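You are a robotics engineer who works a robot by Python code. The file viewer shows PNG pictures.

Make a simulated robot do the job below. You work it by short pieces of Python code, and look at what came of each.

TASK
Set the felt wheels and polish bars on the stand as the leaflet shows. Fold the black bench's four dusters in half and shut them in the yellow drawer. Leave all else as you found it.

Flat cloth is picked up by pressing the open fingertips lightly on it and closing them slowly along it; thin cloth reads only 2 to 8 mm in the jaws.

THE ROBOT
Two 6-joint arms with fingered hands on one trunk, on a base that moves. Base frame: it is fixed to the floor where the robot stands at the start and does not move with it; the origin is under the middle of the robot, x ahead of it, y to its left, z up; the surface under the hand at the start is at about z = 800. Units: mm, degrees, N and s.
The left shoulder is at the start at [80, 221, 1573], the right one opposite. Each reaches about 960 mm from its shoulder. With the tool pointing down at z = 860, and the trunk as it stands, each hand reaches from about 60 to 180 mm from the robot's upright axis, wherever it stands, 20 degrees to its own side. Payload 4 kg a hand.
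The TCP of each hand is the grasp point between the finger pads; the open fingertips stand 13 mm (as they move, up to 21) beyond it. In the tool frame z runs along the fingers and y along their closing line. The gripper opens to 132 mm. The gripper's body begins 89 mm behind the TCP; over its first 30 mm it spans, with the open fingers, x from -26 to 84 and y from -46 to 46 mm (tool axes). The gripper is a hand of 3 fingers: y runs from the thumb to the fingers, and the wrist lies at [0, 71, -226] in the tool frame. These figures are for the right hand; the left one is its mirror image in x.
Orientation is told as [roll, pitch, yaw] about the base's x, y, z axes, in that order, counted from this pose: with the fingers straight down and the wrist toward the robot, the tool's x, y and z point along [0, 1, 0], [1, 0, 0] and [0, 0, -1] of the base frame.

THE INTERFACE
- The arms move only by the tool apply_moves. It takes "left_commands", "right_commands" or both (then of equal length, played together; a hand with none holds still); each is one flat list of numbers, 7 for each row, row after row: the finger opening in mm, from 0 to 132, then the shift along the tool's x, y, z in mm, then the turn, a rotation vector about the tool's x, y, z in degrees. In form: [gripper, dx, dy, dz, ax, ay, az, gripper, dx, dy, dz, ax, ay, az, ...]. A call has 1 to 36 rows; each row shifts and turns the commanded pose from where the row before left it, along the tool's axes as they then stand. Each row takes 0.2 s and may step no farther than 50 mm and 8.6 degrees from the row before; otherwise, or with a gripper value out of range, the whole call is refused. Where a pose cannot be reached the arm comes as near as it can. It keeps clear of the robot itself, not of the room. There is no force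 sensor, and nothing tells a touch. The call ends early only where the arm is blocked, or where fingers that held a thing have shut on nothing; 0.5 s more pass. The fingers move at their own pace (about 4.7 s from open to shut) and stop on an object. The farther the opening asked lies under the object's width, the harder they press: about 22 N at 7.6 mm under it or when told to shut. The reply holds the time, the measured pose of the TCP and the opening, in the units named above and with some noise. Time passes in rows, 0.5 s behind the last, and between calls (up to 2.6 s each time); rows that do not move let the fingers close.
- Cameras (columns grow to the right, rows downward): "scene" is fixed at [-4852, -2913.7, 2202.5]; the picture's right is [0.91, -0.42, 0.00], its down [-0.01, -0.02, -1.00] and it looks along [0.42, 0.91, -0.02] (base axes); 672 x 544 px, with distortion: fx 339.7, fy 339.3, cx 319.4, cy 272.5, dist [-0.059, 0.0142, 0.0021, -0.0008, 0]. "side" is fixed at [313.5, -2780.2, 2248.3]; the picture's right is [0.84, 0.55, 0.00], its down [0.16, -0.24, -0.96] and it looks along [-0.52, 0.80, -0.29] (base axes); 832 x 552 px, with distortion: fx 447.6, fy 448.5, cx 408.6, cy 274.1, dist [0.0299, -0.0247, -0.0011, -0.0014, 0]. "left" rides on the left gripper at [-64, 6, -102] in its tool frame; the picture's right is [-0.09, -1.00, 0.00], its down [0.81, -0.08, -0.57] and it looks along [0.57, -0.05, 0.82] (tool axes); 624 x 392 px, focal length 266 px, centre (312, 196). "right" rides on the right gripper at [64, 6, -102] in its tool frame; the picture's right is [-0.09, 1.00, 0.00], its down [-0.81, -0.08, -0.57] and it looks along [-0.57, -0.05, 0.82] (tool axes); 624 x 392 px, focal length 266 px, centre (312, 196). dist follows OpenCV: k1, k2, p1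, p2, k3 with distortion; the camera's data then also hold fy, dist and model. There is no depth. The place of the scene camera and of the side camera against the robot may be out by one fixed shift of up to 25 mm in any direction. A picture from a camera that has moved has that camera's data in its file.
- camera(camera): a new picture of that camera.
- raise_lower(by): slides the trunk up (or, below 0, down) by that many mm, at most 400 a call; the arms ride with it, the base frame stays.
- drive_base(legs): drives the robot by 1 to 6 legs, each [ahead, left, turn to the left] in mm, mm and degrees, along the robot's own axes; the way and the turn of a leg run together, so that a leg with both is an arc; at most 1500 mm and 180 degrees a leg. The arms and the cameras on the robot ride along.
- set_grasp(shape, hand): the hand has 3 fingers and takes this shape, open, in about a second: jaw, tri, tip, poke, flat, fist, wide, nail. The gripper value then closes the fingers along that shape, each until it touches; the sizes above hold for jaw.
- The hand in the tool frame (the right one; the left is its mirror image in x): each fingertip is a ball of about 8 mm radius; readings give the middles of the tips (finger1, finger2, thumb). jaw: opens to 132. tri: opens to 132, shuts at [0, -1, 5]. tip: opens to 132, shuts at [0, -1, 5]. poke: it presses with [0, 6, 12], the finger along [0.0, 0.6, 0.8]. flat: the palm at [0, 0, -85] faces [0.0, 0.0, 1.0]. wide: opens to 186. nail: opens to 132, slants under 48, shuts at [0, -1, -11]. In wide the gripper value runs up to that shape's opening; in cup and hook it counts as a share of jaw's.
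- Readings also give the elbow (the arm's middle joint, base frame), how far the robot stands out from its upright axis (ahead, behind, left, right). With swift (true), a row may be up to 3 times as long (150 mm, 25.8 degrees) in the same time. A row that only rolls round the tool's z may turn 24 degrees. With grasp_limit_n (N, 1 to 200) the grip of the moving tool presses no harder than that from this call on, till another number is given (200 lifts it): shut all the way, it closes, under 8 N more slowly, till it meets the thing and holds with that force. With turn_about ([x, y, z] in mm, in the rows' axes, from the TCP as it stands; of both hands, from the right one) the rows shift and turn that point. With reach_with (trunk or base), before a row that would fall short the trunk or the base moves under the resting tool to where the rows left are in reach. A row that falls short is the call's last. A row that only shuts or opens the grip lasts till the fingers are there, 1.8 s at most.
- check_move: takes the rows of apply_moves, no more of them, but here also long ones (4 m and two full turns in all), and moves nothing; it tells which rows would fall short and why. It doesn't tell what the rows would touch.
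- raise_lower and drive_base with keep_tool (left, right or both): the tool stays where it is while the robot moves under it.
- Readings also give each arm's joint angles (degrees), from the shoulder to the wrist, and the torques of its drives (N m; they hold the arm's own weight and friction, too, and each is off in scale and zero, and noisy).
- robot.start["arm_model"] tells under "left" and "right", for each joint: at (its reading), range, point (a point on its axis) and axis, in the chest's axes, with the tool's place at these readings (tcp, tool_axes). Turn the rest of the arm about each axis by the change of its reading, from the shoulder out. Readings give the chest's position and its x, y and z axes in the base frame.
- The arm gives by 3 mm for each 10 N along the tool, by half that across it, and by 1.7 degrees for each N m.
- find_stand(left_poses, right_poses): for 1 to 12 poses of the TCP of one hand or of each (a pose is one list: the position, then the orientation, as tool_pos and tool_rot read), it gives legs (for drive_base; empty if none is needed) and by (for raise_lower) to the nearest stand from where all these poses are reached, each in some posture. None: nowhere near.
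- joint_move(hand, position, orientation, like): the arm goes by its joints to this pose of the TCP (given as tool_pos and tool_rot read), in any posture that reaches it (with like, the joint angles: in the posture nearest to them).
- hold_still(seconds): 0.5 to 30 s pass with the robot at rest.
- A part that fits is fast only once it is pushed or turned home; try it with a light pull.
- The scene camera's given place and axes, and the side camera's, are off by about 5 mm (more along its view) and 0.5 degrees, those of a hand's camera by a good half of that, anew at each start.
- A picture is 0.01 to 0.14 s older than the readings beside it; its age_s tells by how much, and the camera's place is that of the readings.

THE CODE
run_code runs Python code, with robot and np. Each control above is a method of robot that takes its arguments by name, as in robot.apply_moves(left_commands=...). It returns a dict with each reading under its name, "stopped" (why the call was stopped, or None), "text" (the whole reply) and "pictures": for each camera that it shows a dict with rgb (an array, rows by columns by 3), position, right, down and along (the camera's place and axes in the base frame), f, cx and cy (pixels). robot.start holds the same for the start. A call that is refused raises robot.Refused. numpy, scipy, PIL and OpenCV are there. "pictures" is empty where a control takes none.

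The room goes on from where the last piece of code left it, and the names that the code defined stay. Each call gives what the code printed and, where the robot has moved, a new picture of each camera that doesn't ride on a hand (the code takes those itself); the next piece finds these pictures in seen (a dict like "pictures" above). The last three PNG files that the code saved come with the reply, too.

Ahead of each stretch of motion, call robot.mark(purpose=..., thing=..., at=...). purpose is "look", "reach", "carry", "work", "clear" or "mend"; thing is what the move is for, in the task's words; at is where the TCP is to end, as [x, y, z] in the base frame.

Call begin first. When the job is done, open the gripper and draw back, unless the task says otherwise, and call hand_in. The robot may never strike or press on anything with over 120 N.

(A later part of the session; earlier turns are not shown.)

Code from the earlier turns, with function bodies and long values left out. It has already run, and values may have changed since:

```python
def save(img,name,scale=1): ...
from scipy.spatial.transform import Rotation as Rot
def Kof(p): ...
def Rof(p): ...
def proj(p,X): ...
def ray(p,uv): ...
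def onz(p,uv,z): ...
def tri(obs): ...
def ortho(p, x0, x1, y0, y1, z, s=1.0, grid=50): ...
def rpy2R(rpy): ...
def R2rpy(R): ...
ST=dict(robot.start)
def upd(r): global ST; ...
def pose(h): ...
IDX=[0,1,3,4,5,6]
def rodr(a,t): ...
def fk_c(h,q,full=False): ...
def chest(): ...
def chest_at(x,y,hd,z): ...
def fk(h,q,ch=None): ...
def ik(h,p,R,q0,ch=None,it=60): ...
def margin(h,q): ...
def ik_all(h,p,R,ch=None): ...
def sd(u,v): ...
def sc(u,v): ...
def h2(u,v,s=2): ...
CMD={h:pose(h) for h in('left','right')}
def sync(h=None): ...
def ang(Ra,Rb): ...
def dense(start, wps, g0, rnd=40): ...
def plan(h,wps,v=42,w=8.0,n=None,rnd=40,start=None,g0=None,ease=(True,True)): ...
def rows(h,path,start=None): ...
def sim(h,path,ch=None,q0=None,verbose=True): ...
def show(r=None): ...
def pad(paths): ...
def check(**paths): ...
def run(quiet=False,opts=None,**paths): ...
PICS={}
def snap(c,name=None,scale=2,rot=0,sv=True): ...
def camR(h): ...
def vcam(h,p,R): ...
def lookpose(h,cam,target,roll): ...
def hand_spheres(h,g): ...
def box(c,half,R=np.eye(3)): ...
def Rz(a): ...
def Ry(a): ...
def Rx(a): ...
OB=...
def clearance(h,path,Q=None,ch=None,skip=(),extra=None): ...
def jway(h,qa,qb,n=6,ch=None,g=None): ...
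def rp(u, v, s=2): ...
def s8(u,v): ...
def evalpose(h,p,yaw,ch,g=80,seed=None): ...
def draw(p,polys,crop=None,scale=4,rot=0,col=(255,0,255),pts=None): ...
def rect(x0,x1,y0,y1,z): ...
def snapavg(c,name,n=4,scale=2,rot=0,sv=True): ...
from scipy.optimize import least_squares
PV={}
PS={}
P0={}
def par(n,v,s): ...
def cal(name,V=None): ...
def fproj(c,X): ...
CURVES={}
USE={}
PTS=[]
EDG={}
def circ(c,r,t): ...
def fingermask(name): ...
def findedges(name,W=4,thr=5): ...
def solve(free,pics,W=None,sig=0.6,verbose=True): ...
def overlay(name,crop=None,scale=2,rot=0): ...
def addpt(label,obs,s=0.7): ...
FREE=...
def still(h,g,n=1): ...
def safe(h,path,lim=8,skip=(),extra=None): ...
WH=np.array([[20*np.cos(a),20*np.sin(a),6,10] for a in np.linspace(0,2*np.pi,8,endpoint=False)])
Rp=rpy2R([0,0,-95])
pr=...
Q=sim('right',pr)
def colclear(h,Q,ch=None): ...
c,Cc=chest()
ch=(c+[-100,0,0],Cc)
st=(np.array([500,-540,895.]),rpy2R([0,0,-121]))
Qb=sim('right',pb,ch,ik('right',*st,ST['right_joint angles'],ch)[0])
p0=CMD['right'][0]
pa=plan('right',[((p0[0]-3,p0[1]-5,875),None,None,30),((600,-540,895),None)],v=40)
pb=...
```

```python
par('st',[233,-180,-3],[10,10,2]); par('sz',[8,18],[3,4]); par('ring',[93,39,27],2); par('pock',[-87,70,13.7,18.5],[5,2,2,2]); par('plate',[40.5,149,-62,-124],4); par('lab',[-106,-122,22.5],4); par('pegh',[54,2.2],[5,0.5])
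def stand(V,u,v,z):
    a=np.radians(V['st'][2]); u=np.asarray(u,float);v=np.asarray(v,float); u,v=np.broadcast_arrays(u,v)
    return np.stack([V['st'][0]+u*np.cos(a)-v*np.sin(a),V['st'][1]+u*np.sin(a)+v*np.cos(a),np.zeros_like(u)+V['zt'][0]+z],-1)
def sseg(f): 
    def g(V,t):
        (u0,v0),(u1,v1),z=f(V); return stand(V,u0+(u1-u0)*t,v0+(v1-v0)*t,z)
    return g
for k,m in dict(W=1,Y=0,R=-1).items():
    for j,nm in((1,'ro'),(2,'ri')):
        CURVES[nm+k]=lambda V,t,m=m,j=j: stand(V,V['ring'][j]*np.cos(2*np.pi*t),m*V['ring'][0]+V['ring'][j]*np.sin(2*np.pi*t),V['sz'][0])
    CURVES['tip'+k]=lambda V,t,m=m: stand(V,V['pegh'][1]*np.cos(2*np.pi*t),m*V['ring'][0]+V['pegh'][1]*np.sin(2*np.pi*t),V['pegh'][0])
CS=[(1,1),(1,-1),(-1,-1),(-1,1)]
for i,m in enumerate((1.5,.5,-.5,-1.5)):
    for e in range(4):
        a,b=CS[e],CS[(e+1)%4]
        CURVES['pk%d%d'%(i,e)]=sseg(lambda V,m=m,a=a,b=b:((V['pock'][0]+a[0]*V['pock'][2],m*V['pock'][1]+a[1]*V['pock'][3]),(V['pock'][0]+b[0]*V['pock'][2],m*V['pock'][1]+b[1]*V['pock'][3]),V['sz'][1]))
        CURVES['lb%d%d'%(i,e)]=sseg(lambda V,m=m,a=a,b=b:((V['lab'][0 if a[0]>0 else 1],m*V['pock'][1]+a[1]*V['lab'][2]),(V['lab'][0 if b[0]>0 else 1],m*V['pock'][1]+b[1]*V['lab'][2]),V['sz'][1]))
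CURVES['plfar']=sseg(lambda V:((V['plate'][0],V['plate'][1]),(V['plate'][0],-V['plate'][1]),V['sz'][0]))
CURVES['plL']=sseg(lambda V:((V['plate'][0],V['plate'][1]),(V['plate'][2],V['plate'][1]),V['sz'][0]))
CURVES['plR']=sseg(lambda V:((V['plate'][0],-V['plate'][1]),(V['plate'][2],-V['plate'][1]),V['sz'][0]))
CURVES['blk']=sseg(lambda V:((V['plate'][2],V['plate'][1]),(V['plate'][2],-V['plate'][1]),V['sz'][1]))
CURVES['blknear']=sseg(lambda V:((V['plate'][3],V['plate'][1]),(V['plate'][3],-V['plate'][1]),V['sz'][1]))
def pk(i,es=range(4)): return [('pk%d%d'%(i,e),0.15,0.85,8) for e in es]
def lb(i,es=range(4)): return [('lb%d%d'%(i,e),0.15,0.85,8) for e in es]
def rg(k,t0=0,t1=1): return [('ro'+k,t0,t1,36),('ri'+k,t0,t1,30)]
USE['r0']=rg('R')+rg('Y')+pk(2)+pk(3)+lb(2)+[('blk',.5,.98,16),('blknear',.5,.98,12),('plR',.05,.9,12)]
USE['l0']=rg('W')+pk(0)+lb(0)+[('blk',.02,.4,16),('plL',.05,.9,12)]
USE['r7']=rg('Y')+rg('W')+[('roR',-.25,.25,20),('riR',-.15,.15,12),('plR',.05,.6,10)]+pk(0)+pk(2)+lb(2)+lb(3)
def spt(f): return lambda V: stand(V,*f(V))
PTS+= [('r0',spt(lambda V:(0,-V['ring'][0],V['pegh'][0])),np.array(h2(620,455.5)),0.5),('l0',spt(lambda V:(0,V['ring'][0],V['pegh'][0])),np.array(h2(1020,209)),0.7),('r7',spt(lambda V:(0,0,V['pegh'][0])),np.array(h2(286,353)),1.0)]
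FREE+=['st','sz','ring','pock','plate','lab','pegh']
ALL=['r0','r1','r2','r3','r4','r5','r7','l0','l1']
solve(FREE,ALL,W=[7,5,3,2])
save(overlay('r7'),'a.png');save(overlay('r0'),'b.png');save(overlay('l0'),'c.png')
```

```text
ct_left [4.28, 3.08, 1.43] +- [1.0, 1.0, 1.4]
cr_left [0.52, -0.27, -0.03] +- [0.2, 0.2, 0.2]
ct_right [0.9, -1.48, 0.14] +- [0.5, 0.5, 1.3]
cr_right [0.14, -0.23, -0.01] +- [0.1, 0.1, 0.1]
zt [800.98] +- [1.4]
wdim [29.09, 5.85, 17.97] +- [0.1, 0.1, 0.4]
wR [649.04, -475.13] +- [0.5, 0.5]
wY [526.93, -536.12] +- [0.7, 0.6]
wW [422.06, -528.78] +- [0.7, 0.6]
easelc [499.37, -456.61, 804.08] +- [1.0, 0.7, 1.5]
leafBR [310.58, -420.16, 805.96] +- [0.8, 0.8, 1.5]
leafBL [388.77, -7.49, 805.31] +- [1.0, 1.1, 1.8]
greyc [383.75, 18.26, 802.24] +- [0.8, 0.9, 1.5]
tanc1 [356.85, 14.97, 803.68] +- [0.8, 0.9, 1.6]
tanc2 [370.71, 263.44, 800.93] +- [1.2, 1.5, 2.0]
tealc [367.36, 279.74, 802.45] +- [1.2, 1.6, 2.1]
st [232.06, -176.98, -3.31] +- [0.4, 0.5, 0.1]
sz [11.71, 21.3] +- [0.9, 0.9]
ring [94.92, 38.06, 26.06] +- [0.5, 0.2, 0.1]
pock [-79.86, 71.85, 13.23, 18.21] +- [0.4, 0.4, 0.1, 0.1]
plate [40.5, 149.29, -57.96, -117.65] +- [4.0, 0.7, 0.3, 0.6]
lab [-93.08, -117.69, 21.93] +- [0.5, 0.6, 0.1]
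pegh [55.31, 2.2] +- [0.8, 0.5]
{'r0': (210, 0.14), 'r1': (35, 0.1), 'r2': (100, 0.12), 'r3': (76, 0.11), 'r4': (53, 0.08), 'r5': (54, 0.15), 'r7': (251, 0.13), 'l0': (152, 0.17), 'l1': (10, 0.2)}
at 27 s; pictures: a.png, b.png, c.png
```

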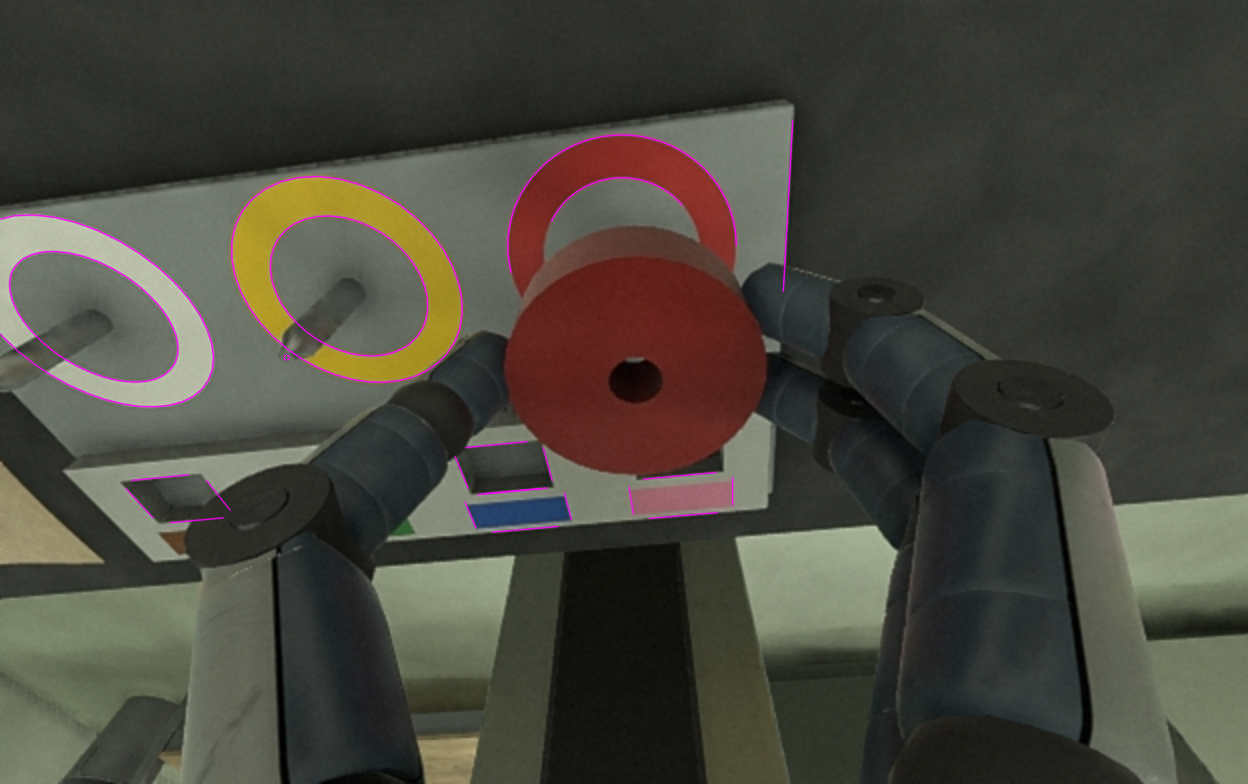

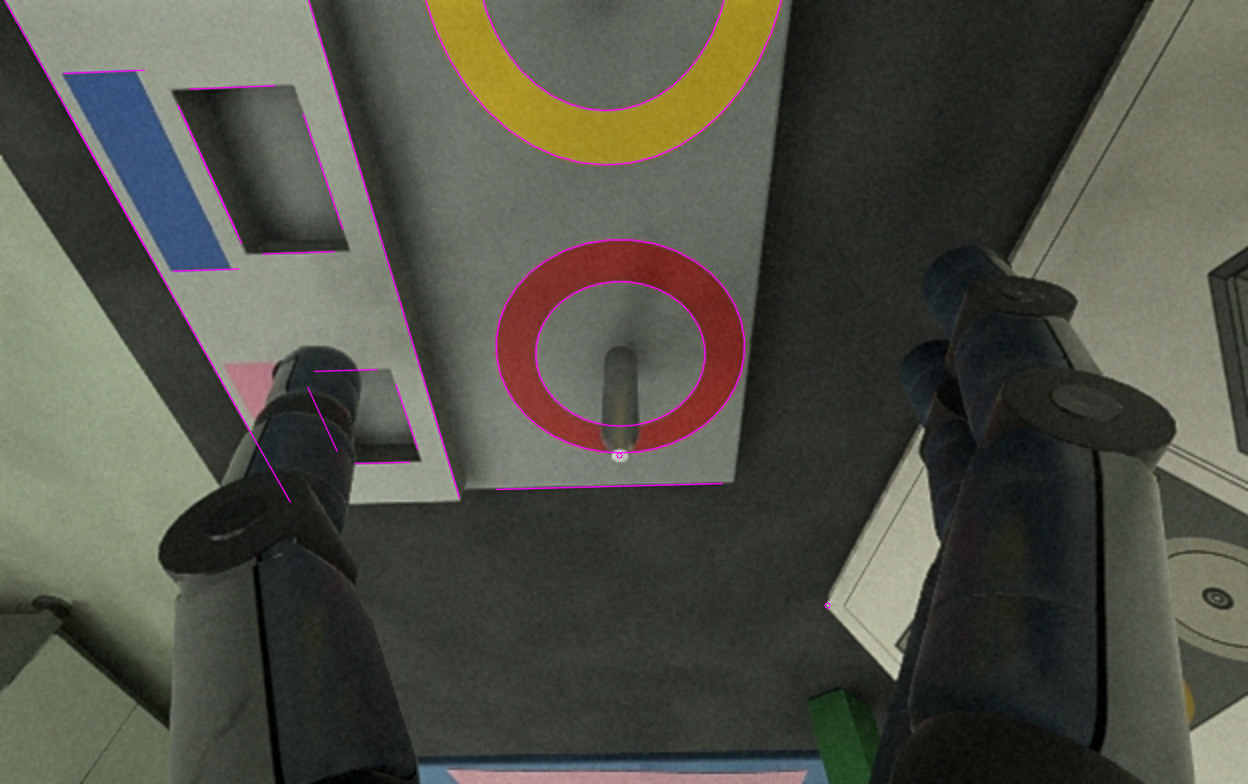

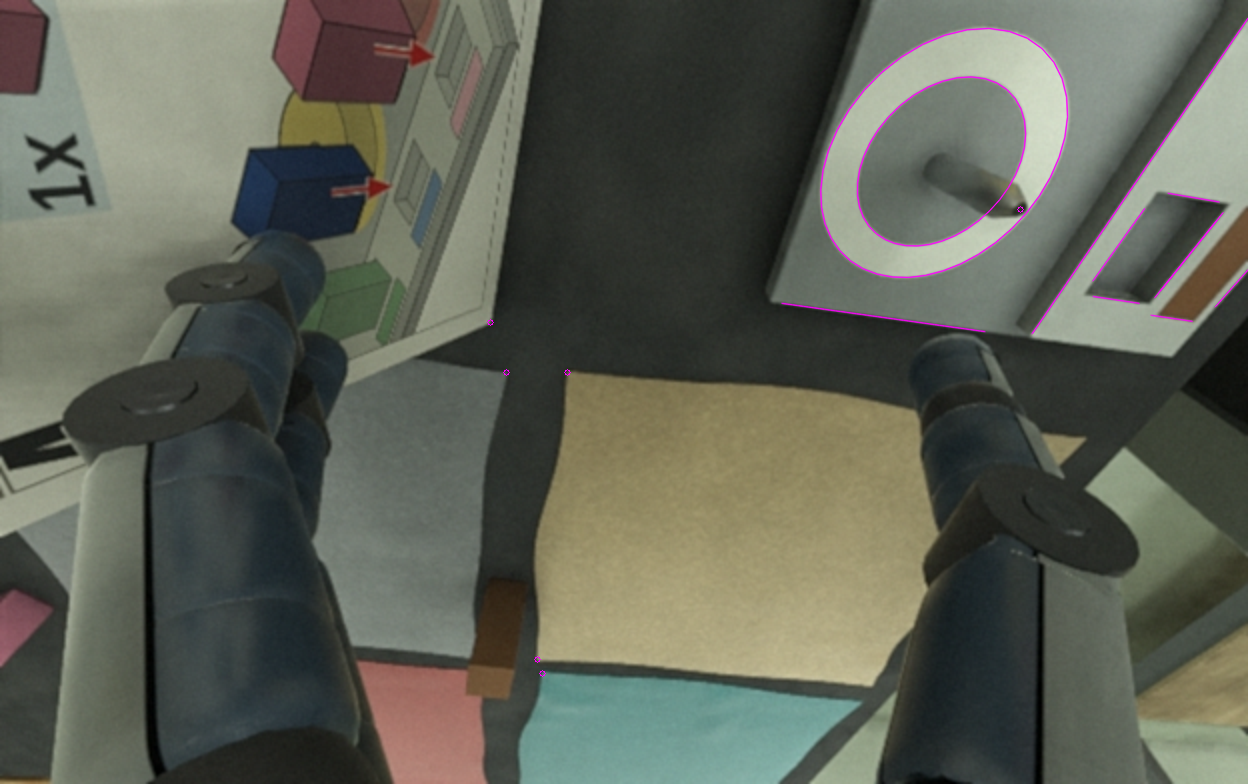

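```python
par('lab',[-97,-113,22],1.0); par('zt',800,0.7)
solve(FREE,ALL,W=[2,2],verbose=False)
print({k:np.round(PV[k],2).tolist() for k in ['ct_right','cr_right','ct_left','cr_left','zt','st','sz','ring','pock','lab','pegh']})
def subsolve(free,name,use,W=(6,3,2),verbose=True):
    # fit only 'free' in one picture, camera fixed
    keep=USE.get(name); keepE=EDG.get(name); USE[name]=use; c=cal(name)
    sz=np.cumsum([0]+[len(PV[n]) for n in free])
    def un(x):
        V=dict(PV)
        for i,n in enumerate(free): V[n]=x[sz[i]:sz[i+1]]
        return V
    for w in W:
        findedges(name,w)
        def res(x,raw=False):
            V=un(x); e=np.concatenate([((fproj(c,CURVES[cn](V,t))-uv)*nr).sum(1) for cn,t,uv,nr in EDG[name]])
            if raw: return e
            e=e/0.5; return np.r_[np.sign(e)*np.sqrt(np.log1p(e*e))*0.6,np.concatenate([(V[n]-P0[n])/PS[n] for n in free])]
        s=least_squares(res,np.concatenate([PV[n] for n in free])); PV.update({n:v.copy() for n,v in un(s.x).items()})
    if verbose: print({n:np.round(PV[n],2).tolist() for n in free},'sd',np.sqrt(np.diag(np.linalg.inv(s.jac.T@s.jac))),'n',len(res(s.x,True)),'med %.2f'%np.median(np.abs(res(s.x,True))))
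    im=draw(c,[CURVES[cn](PV,np.linspace(t0,t1,40)) for cn,t0,t1,n in (keep or [])+use],None,2)
    if keep is None: USE.pop(name); EDG.pop(name)
    else: USE[name]=keep; EDG[name]=keepE
    return im
def heldwheel(name):
    c=cal(name); tp,R=PICS[name]['tool']; tp=tp+PV['pt_'+name]
    par('hw',[0,0.5,-3,0,0],[4,4,3,3,3])
    def f(r,dz):
        def g(V,t):
            B=Rot.from_rotvec([V['hw'][3],V['hw'][4],0],degrees=True).as_matrix()
            return tp+(V['hw'][:3]+circ([0,0,dz],V['wdim'][r],t)@B.T)@R.T
        return g
    CURVES['hwt']=f(0,0);CURVES['hwh']=f(1,0);CURVES['hwb']=f(0,18);CURVES['hwhb']=f(1,18)
    im=subsolve(['hw'],name,[('hwt',0,1,50),('hwh',0,1,16),('hwb',-0.13,0.13,14)])
    top=CURVES['hwh'](PV,np.array([0,.5])).mean(0); bot=CURVES['hwhb'](PV,np.array([0,.5])).mean(0)
    return top,bot,im
top,bot,im=heldwheel('r7'); save(im,'a.png')
peg=stand(PV,0,-PV['ring'][0],PV['pegh'][0]); print(top,bot,peg,PV['pt_r7'],PV['pr_r7'])
```

```text
{'ct_right': [0.79, -1.6, 0.88], 'cr_right': [0.12, -0.23, 0.01], 'ct_left': [3.77, 2.55, 1.94], 'cr_left': [0.5, -0.22, 0.04], 'zt': [800.29], 'st': [232.26, -177.26, -3.29], 'sz': [12.64, 22.26], 'ring': [94.35, 37.83, 25.91], 'pock': [-79.27, 71.38, 13.13, 18.09], 'lab': [-98.03, -113.67, 21.79], 'pegh': [55.99, 2.2]}
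{'hw': [-1.22, 0.51, -2.92, 0.23, 0.53]} sd [0.1 0.1 0.3 0.5 0.4] n 61 med 0.16
[ 225.5 -274.1  884.6] [ 225.7 -274.1  866.6] [ 226.8 -271.5  856.3] [-0.   0.1 -0.2] [-0.   0.1  0. ]
at 27 s; pictures: a.png
```

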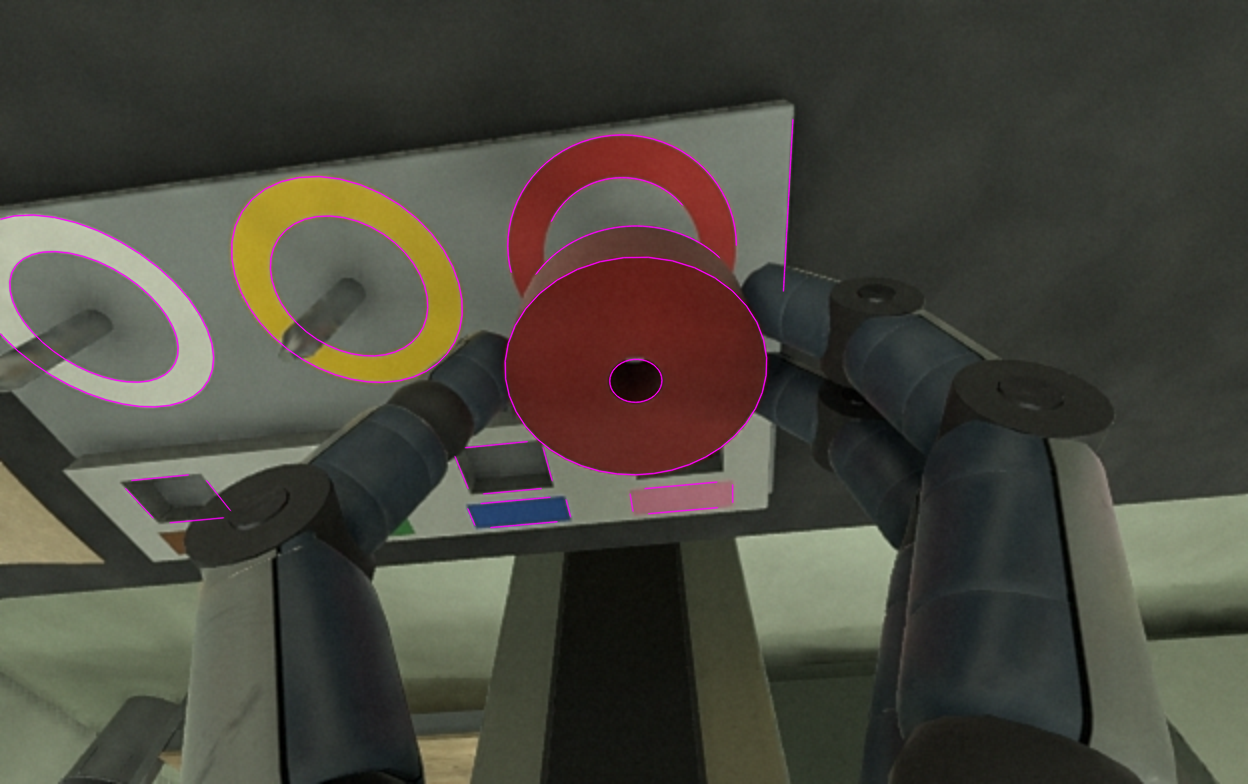

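```python
d=peg-(top+bot)/2; p0=CMD['right'][0]; zfin=p0[2]-(bot[2]-(PV['zt'][0]+PV['sz'][0]))+0.3
xy=p0[:2]+d[:2]
pr=plan('right',[((*xy,p0[2]-7),None,None,2),((*xy,p0[2]-34),None)],v=9)
run(right=pr); r8=snapavg('right','r8'); print(zfin)
```

```text
left [271.3, 170.6, 974.4] [0.0, -15.1, -94.9] open 132.0 cmd err [-1.3  0.7  0.1] 0.1 q [  25.2   -5.8  119.1  -21.7  -99.4 -126.3]
right [228.7, -271.0, 848.4] [0.0, -0.2, -95.0] open 50.4 cmd err [-0.   0.4  0.4] 0.2 q [-17.8 -17.8 106.7  37.7 -74.7 107.1]
t 28.9 base [-107.8, -199.4, -0.1] chest [-107.2, -199.5, 1487.9] stopped None
828.6712000513716
at 29 s; pictures: scene, side, r8.png
```

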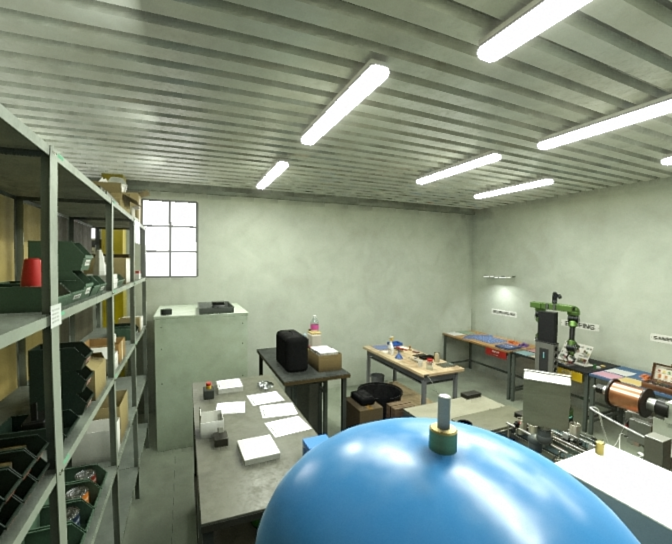

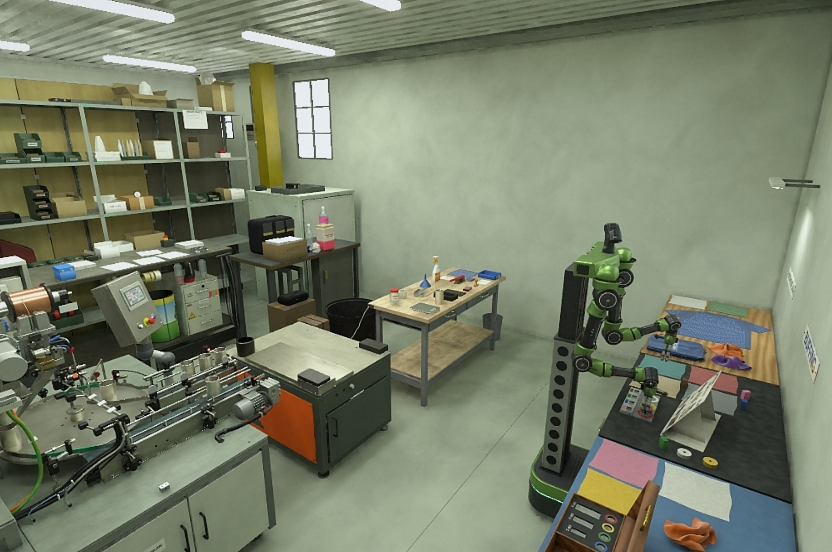

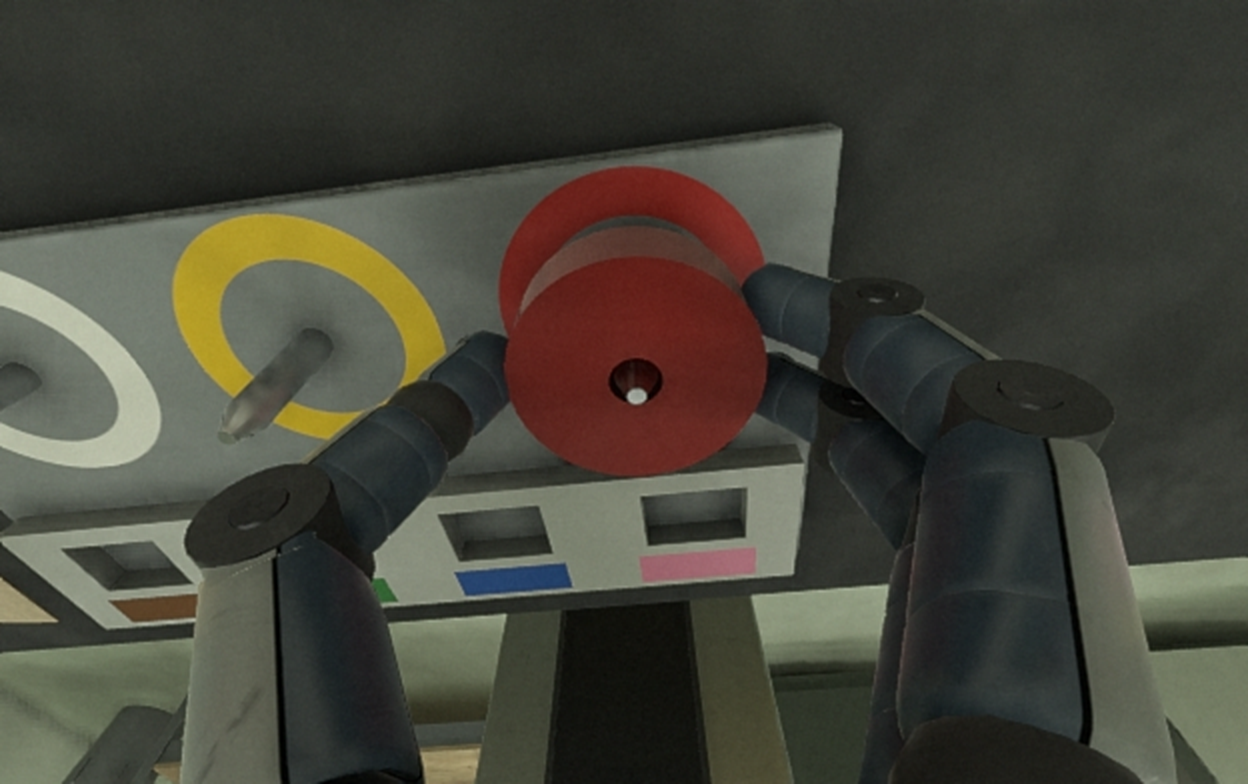

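```python
pr=plan('right',[((*xy,828.0),None)],v=10)
run(right=pr,quiet=True)
robot.mark(purpose='clear',thing='red felt wheel',at=[float(xy[0]),float(xy[1]),885])
run(right=still('right',72)); r9=snapavg('right','r9')
OB['stand']=box(stand(PV,-38.5,0,6),(79,149,6.5),Rz(-3.3)); OB['block']=box(stand(PV,-88,0,16),(30,149,6.5),Rz(-3.3))
for k,m in dict(W=1,Y=0,R=-1).items(): OB['peg'+k]=box(stand(PV,0,m*PV['ring'][0],30),(4.5,4.5,26.5))
Rw=rpy2R([0,0,-125]); pw=np.array([*PV['wY'],815.5])-Rw@[0,1,0]
pr=plan('right',[((*xy,885),None,76,25),((232,-400,898),[0,0,-108],None,60),((295,-530,898),[0,0,-120],None,90),((pw[0]-5,pw[1],875),Rw,None,40),((pw[0],pw[1],845),Rw,None,10),(pw,Rw,76)],v=46)
robot.mark(purpose='reach',thing='yellow felt wheel',at=pw.tolist())
if safe('right',pr,skip=('table','wY','stand')):
    run(right=pr); r10=snapavg('right','r10')
```

```text
left [271.4, 170.6, 974.4] [0.0, -15.1, -94.9] open 132.0 cmd err [-1.2  0.7  0.1] 0.1 q [  25.2   -5.8  119.1  -21.7  -99.4 -126.3]
right [228.2, -271.4, 828.4] [0.0, -0.2, -95.0] open 71.2 cmd err [-0.5 -0.   0.4] 0.2 q [-17.7 -17.4 103.   38.3 -72.1 104.9]
t 31.1 base [-107.8, -199.4, -0.1] chest [-107.1, -199.6, 1487.9] stopped None
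right rows 14 err 0.0 margin 19.4 jump 16.3 q [ 18.5  33.1  36.6  43.3 -64.2  88.8]
{'pegR': (26, 1, 14), 'green': (28, 8, 7), 'wW': (33, 13, 7), 'leaf': (36, 9, 21), 'pegY': (36, 0, 14), 'block': (44, 0, 7)}
left [271.4, 170.0, 974.6] [0.0, -15.1, -94.9] open 132.0 cmd err [-1.2  0.1  0.3] 0.1 q [  25.3   -6.   119.3  -21.6  -99.4 -126.4]
right [527.5, -535.3, 816.0] [0.2, -0.1, -124.7] open 76.7 cmd err [-0.2 -0.1  0.5] 0.4 q [ 18.4  31.7  39.6  42.7 -65.2  89.6]
t 34.9 base [-107.8, -199.4, -0.1] chest [-105.2, -200.4, 1487.9] stopped None
at 35 s; pictures: scene, side, r9.png, r10.png
```

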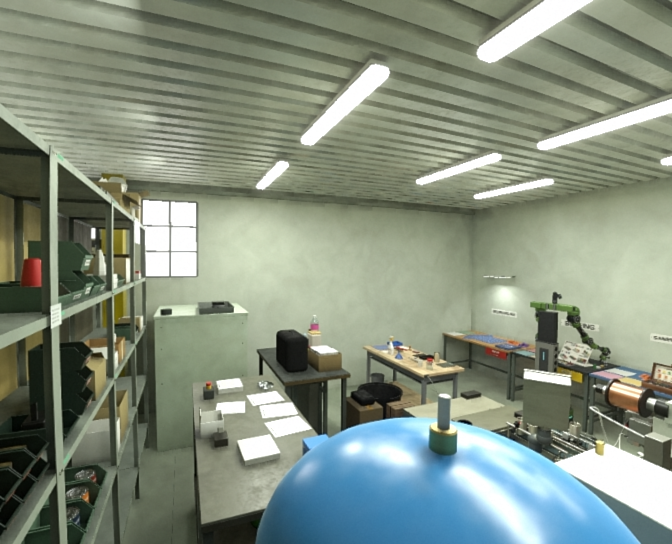

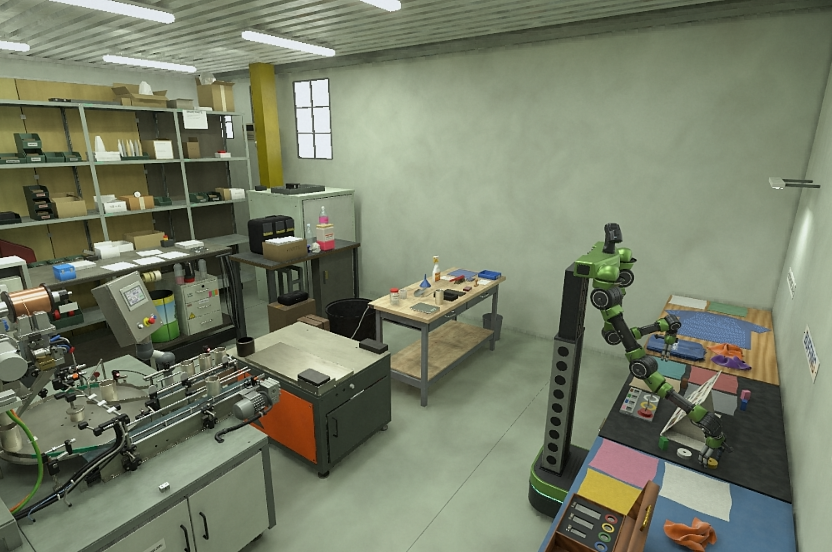

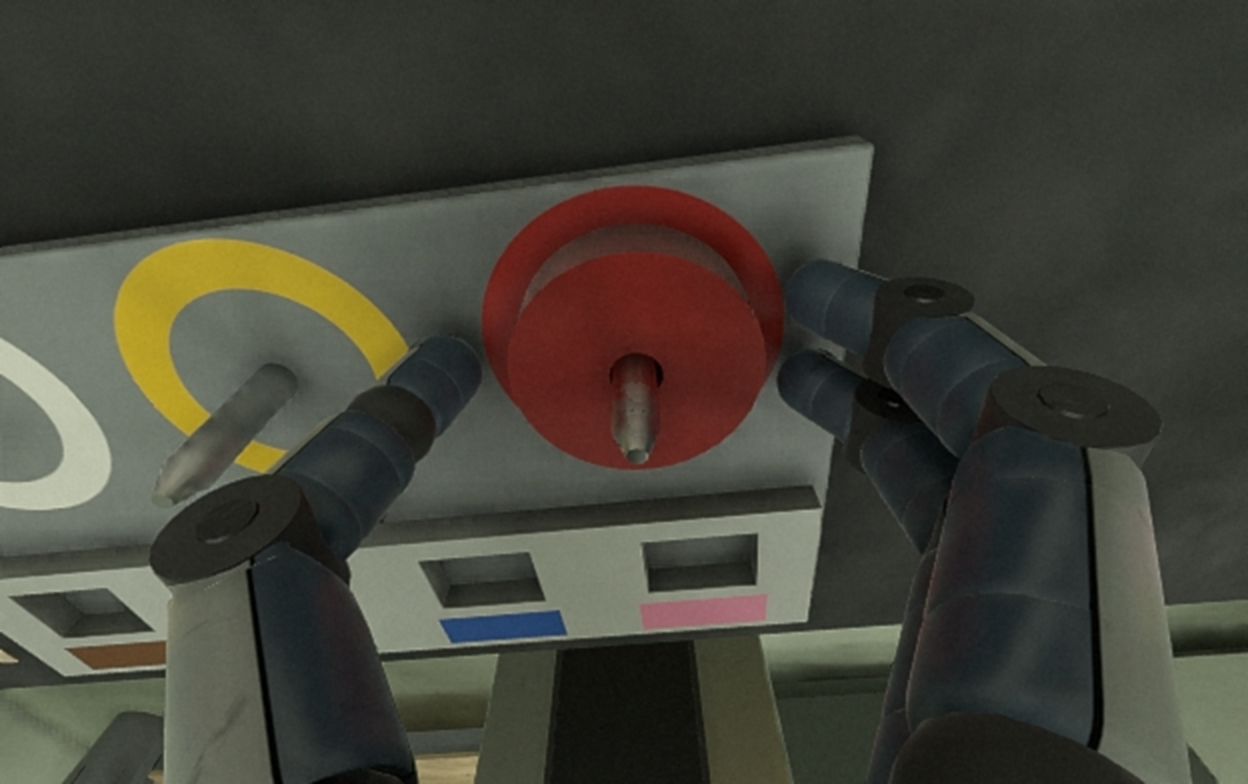

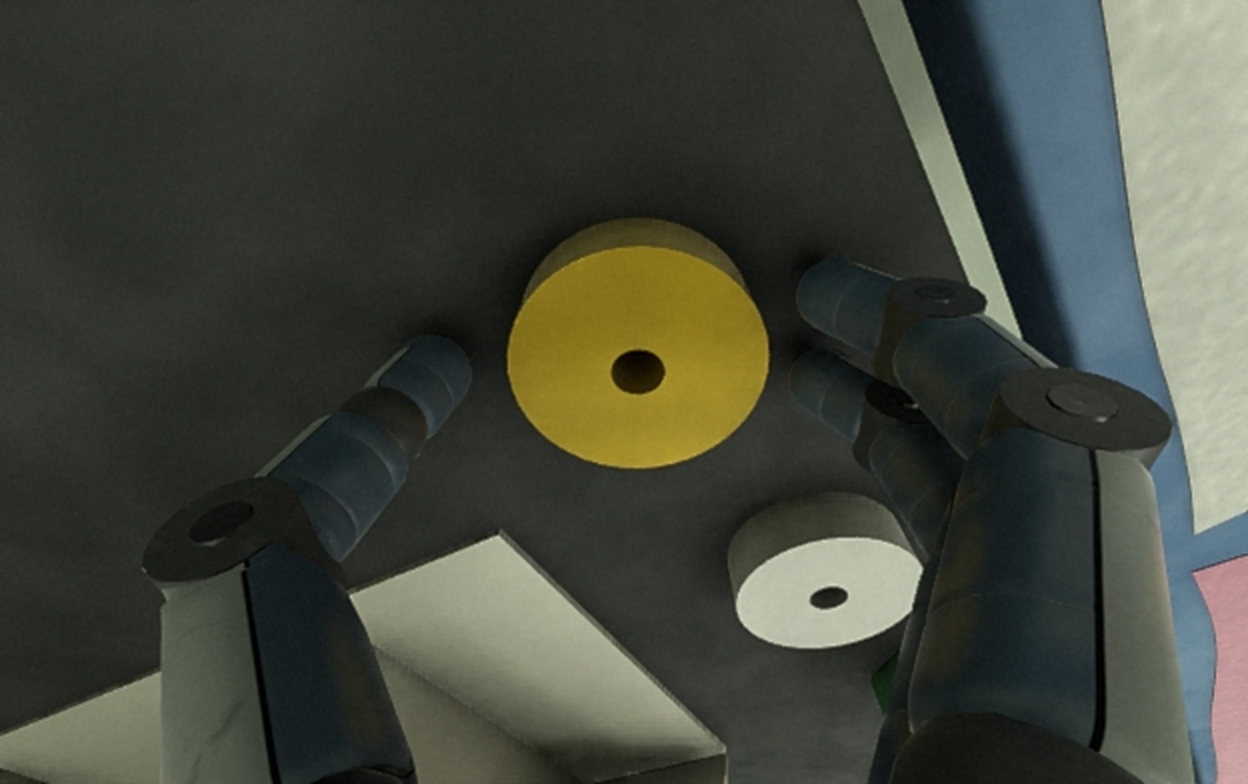

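```python
USE['r10']=[('wtopY',0,1,40),('wholeY',0,1,12),('wtopW',0,1,30),('wholeW',0,1,8)]
PTS.append(('r10',lambda V:V['easelc'],np.array(h2(499,534)),0.9))
for n in('r8','r9'): USE[n]=rg('Y')+rg('W')+[('roR',-.17,.17,20),('plR',.05,.3,8)]+pk(0)+pk(2)+pk(3)+lb(2)+lb(3)
PTS+=[('r8',spt(lambda V:(0,-V['ring'][0],V['pegh'][0])),np.array(h2(636.5,396.5)),0.5),('r9',spt(lambda V:(0,-V['ring'][0],V['pegh'][0])),np.array(h2(637.5,457)),0.5)]
ALL+=['r8','r9','r10']
solve(FREE,ALL,W=[3,2],verbose=False)
print({k:np.round(PV[k],2).tolist() for k in ['ct_right','cr_right','ct_left','cr_left','zt','st','sz','ring','pock','lab','pegh','wW','wdim']})
run(right=still('right',48),quiet=True); OB.pop('wY')
OB['wRs']=box(stand(PV,0,-PV['ring'][0],21),(27,27,9))
peg=stand(PV,0,0,PV['pegh'][0]); Rp=rpy2R([0,0,-88]); p0=CMD['right'][0]
pb=plan('right',[((p0[0]-3,p0[1],878),None,None,35),((295,-530,900),[0,0,-118],None,90),((230,-400,898),[0,0,-108],None,60),((peg[0],peg[1]-40,894),Rp,None,20),((peg[0],peg[1]+0.5,882),Rp)],v=46)
robot.mark(purpose='carry',thing='yellow felt wheel',at=[float(peg[0]),float(peg[1]),828])
if safe('right',pb,extra=WH,skip=('table',)):
    run(right=pb); r11=snapavg('right','r11',sv=False)
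    USE['r11']=rg('W')+[('roY',-.25,.25,20),('riY',-.15,.15,12),('roR',-.3,.3,20)]+pk(0)+pk(3)+lb(1)+lb(2); ALL.append('r11')
    solve(FREE,ALL,W=[3,2],verbose=False)
    top,bot,im=heldwheel('r11'); save(im,'a.png'); peg=stand(PV,0,0,PV['pegh'][0]); print(top,bot,peg)
```

```text
{'ct_right': [0.82, -1.6, 0.76], 'cr_right': [0.09, -0.23, 0.05], 'ct_left': [3.68, 2.12, 2.06], 'cr_left': [0.52, -0.15, -0.0], 'zt': [800.26], 'st': [232.18, -177.2, -3.28], 'sz': [12.76, 22.19], 'ring': [94.35, 37.83, 25.88], 'pock': [-79.32, 71.48, 13.09, 18.06], 'lab': [-98.18, -113.78, 21.81], 'pegh': [56.16, 2.2], 'wW': [422.33, -528.85], 'wdim': [29.05, 5.86, 17.97]}
right rows 15 err 0.0 margin 18.2 jump 16.1 q [-33.5 -10.3 105.9  34.6 -75.  118.4]
{'pegY': (13, 14, 30), 'pegR': (22, 12, 31), 'green': (24, 4, 33), 'leaf': (35, 3, 21), 'wW': (42, 0, 7), 'wRs': (47, 13, 7), 'pegW': (52, 14, 14), 'stand': (53, 14, 29), 'block': (55, 14, 33)}
left [271.2, 170.6, 974.5] [0.0, -15.1, -94.9] open 132.0 cmd err [-1.4  0.7  0.2] 0.1 q [  25.3   -5.9  119.1  -21.6  -99.4 -126.3]
right [231.0, -175.5, 883.0] [-0.1, -0.1, -87.9] open 50.4 cmd err [-1.2  1.2  1. ] 0.2 q [-33.8 -10.3 106.1  34.4 -75.1 118.8]
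t 40.2 base [-107.8, -199.4, -0.1] chest [-106.9, -199.4, 1487.9] stopped None
{'hw': [0.18, 0.82, -1.84, 0.03, -0.84]} sd [0.1 0.1 0.3 0.6 0.4] n 61 med 0.14
[ 231.2 -176.6  884.7] [ 230.9 -176.6  866.7] [ 232.2 -177.   856.3]
at 40 s; pictures: scene, side, a.png
```

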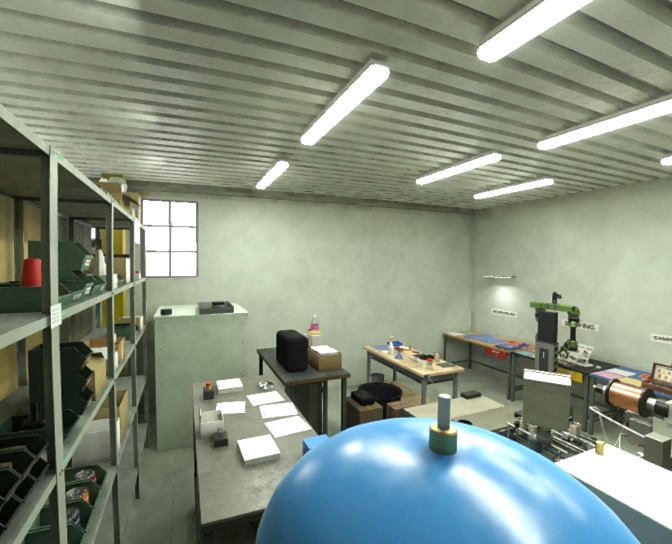

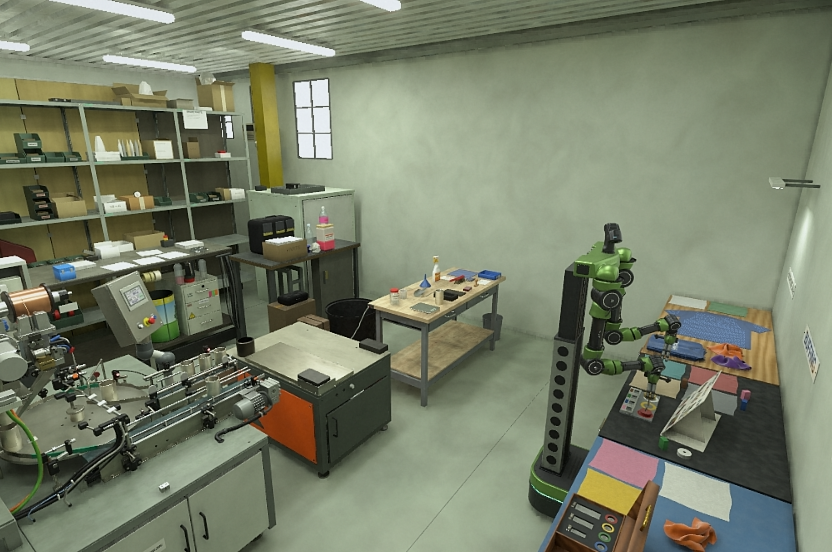

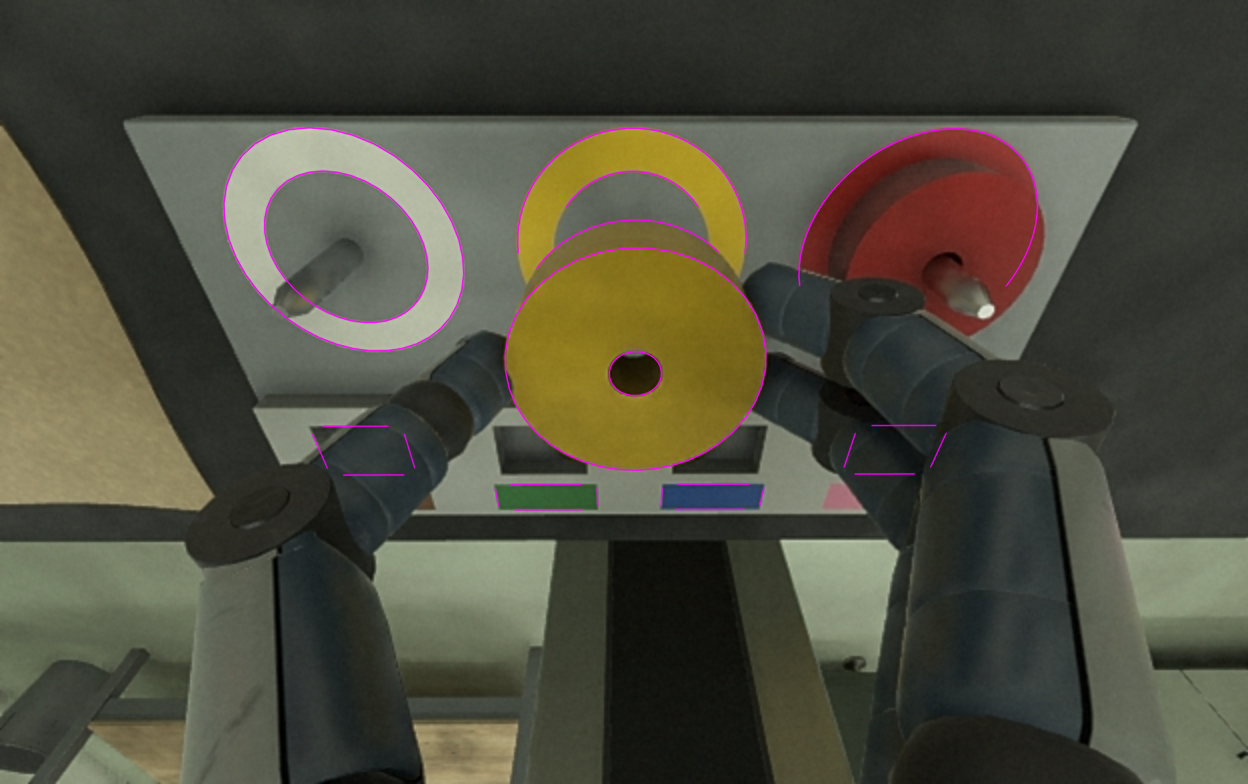

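```python
def seatwheel(top,bot,peg,thing):
    pm=pose('right')[0]; xy=pm[:2]+(peg-(top+bot)/2)[:2]; zf=pm[2]-(bot[2]-812.2)
    run(right=plan('right',[((*xy,pm[2]-7),None,None,2),((*xy,zf),None)],v=10),quiet=True)
    robot.mark(purpose='clear',thing=thing,at=[float(xy[0]),float(xy[1]),885])
    run(right=still('right',69)); return xy
xy=seatwheel(top,bot,peg,'yellow felt wheel'); r12=snapavg('right','r12')
OB['wYs']=box(stand(PV,0,0,21),(27,27,9))
Rw=rpy2R([0,0,-128]); pw=np.array([*PV['wW'],815.5])-Rw@[0,1,0]
pr=plan('right',[((*xy,888),None,72,22),((232,-400,898),[0,0,-108],76,60),((290,-525,898),[0,0,-120],None,80),((pw[0],pw[1],892),Rw,None,30),((pw[0],pw[1],845),Rw,None,10),(pw,Rw,76)],v=46)
robot.mark(purpose='reach',thing='white felt wheel',at=pw.tolist())
if safe('right',pr,skip=('table','wW','stand')):
    run(right=pr); r13=snapavg('right','r13')
```

```text
left [271.3, 170.7, 974.5] [0.0, -15.1, -94.9] open 132.0 cmd err [-1.3  0.8  0.2] 0.1 q [  25.3   -5.8  119.1  -21.6  -99.4 -126.3]
right [231.4, -176.0, 829.1] [0.0, 0.0, -87.8] open 68.1 cmd err [-0.7 -0.   0.6] 0.2 q [-33.6  -9.6  96.4  36.3 -67.9 113. ]
t 43.8 base [-107.8, -199.4, -0.1] chest [-106.9, -199.3, 1487.9] stopped None
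right rows 15 err 0.0 margin 19.6 jump 9.6 q [ 21.8  10.7  71.2  40.2 -73.5  97.2]
{'wYs': (13, 0, 0), 'pegY': (21, 2, 14), 'pegR': (21, 2, 7), 'wRs': (21, 0, 7), 'green': (31, 11, 7), 'leaf': (33, 12, 21), 'pegW': (37, 0, 15), 'block': (47, 0, 7)}
left [271.3, 170.2, 974.7] [0.0, -15.1, -94.9] open 132.0 cmd err [-1.3  0.3  0.4] 0.1 q [  25.3   -5.9  119.2  -21.6  -99.4 -126.3]
right [422.0, -528.4, 816.5] [-0.1, -0.1, -127.8] open 75.8 cmd err [-0.9 -0.3  1. ] 0.2 q [ 21.8  10.2  72.3  40.  -74.   97.4]
t 47.4 base [-107.8, -199.4, -0.1] chest [-106.0, -200.2, 1487.9] stopped None
at 47 s; pictures: scene, side, r12.png, r13.png
```

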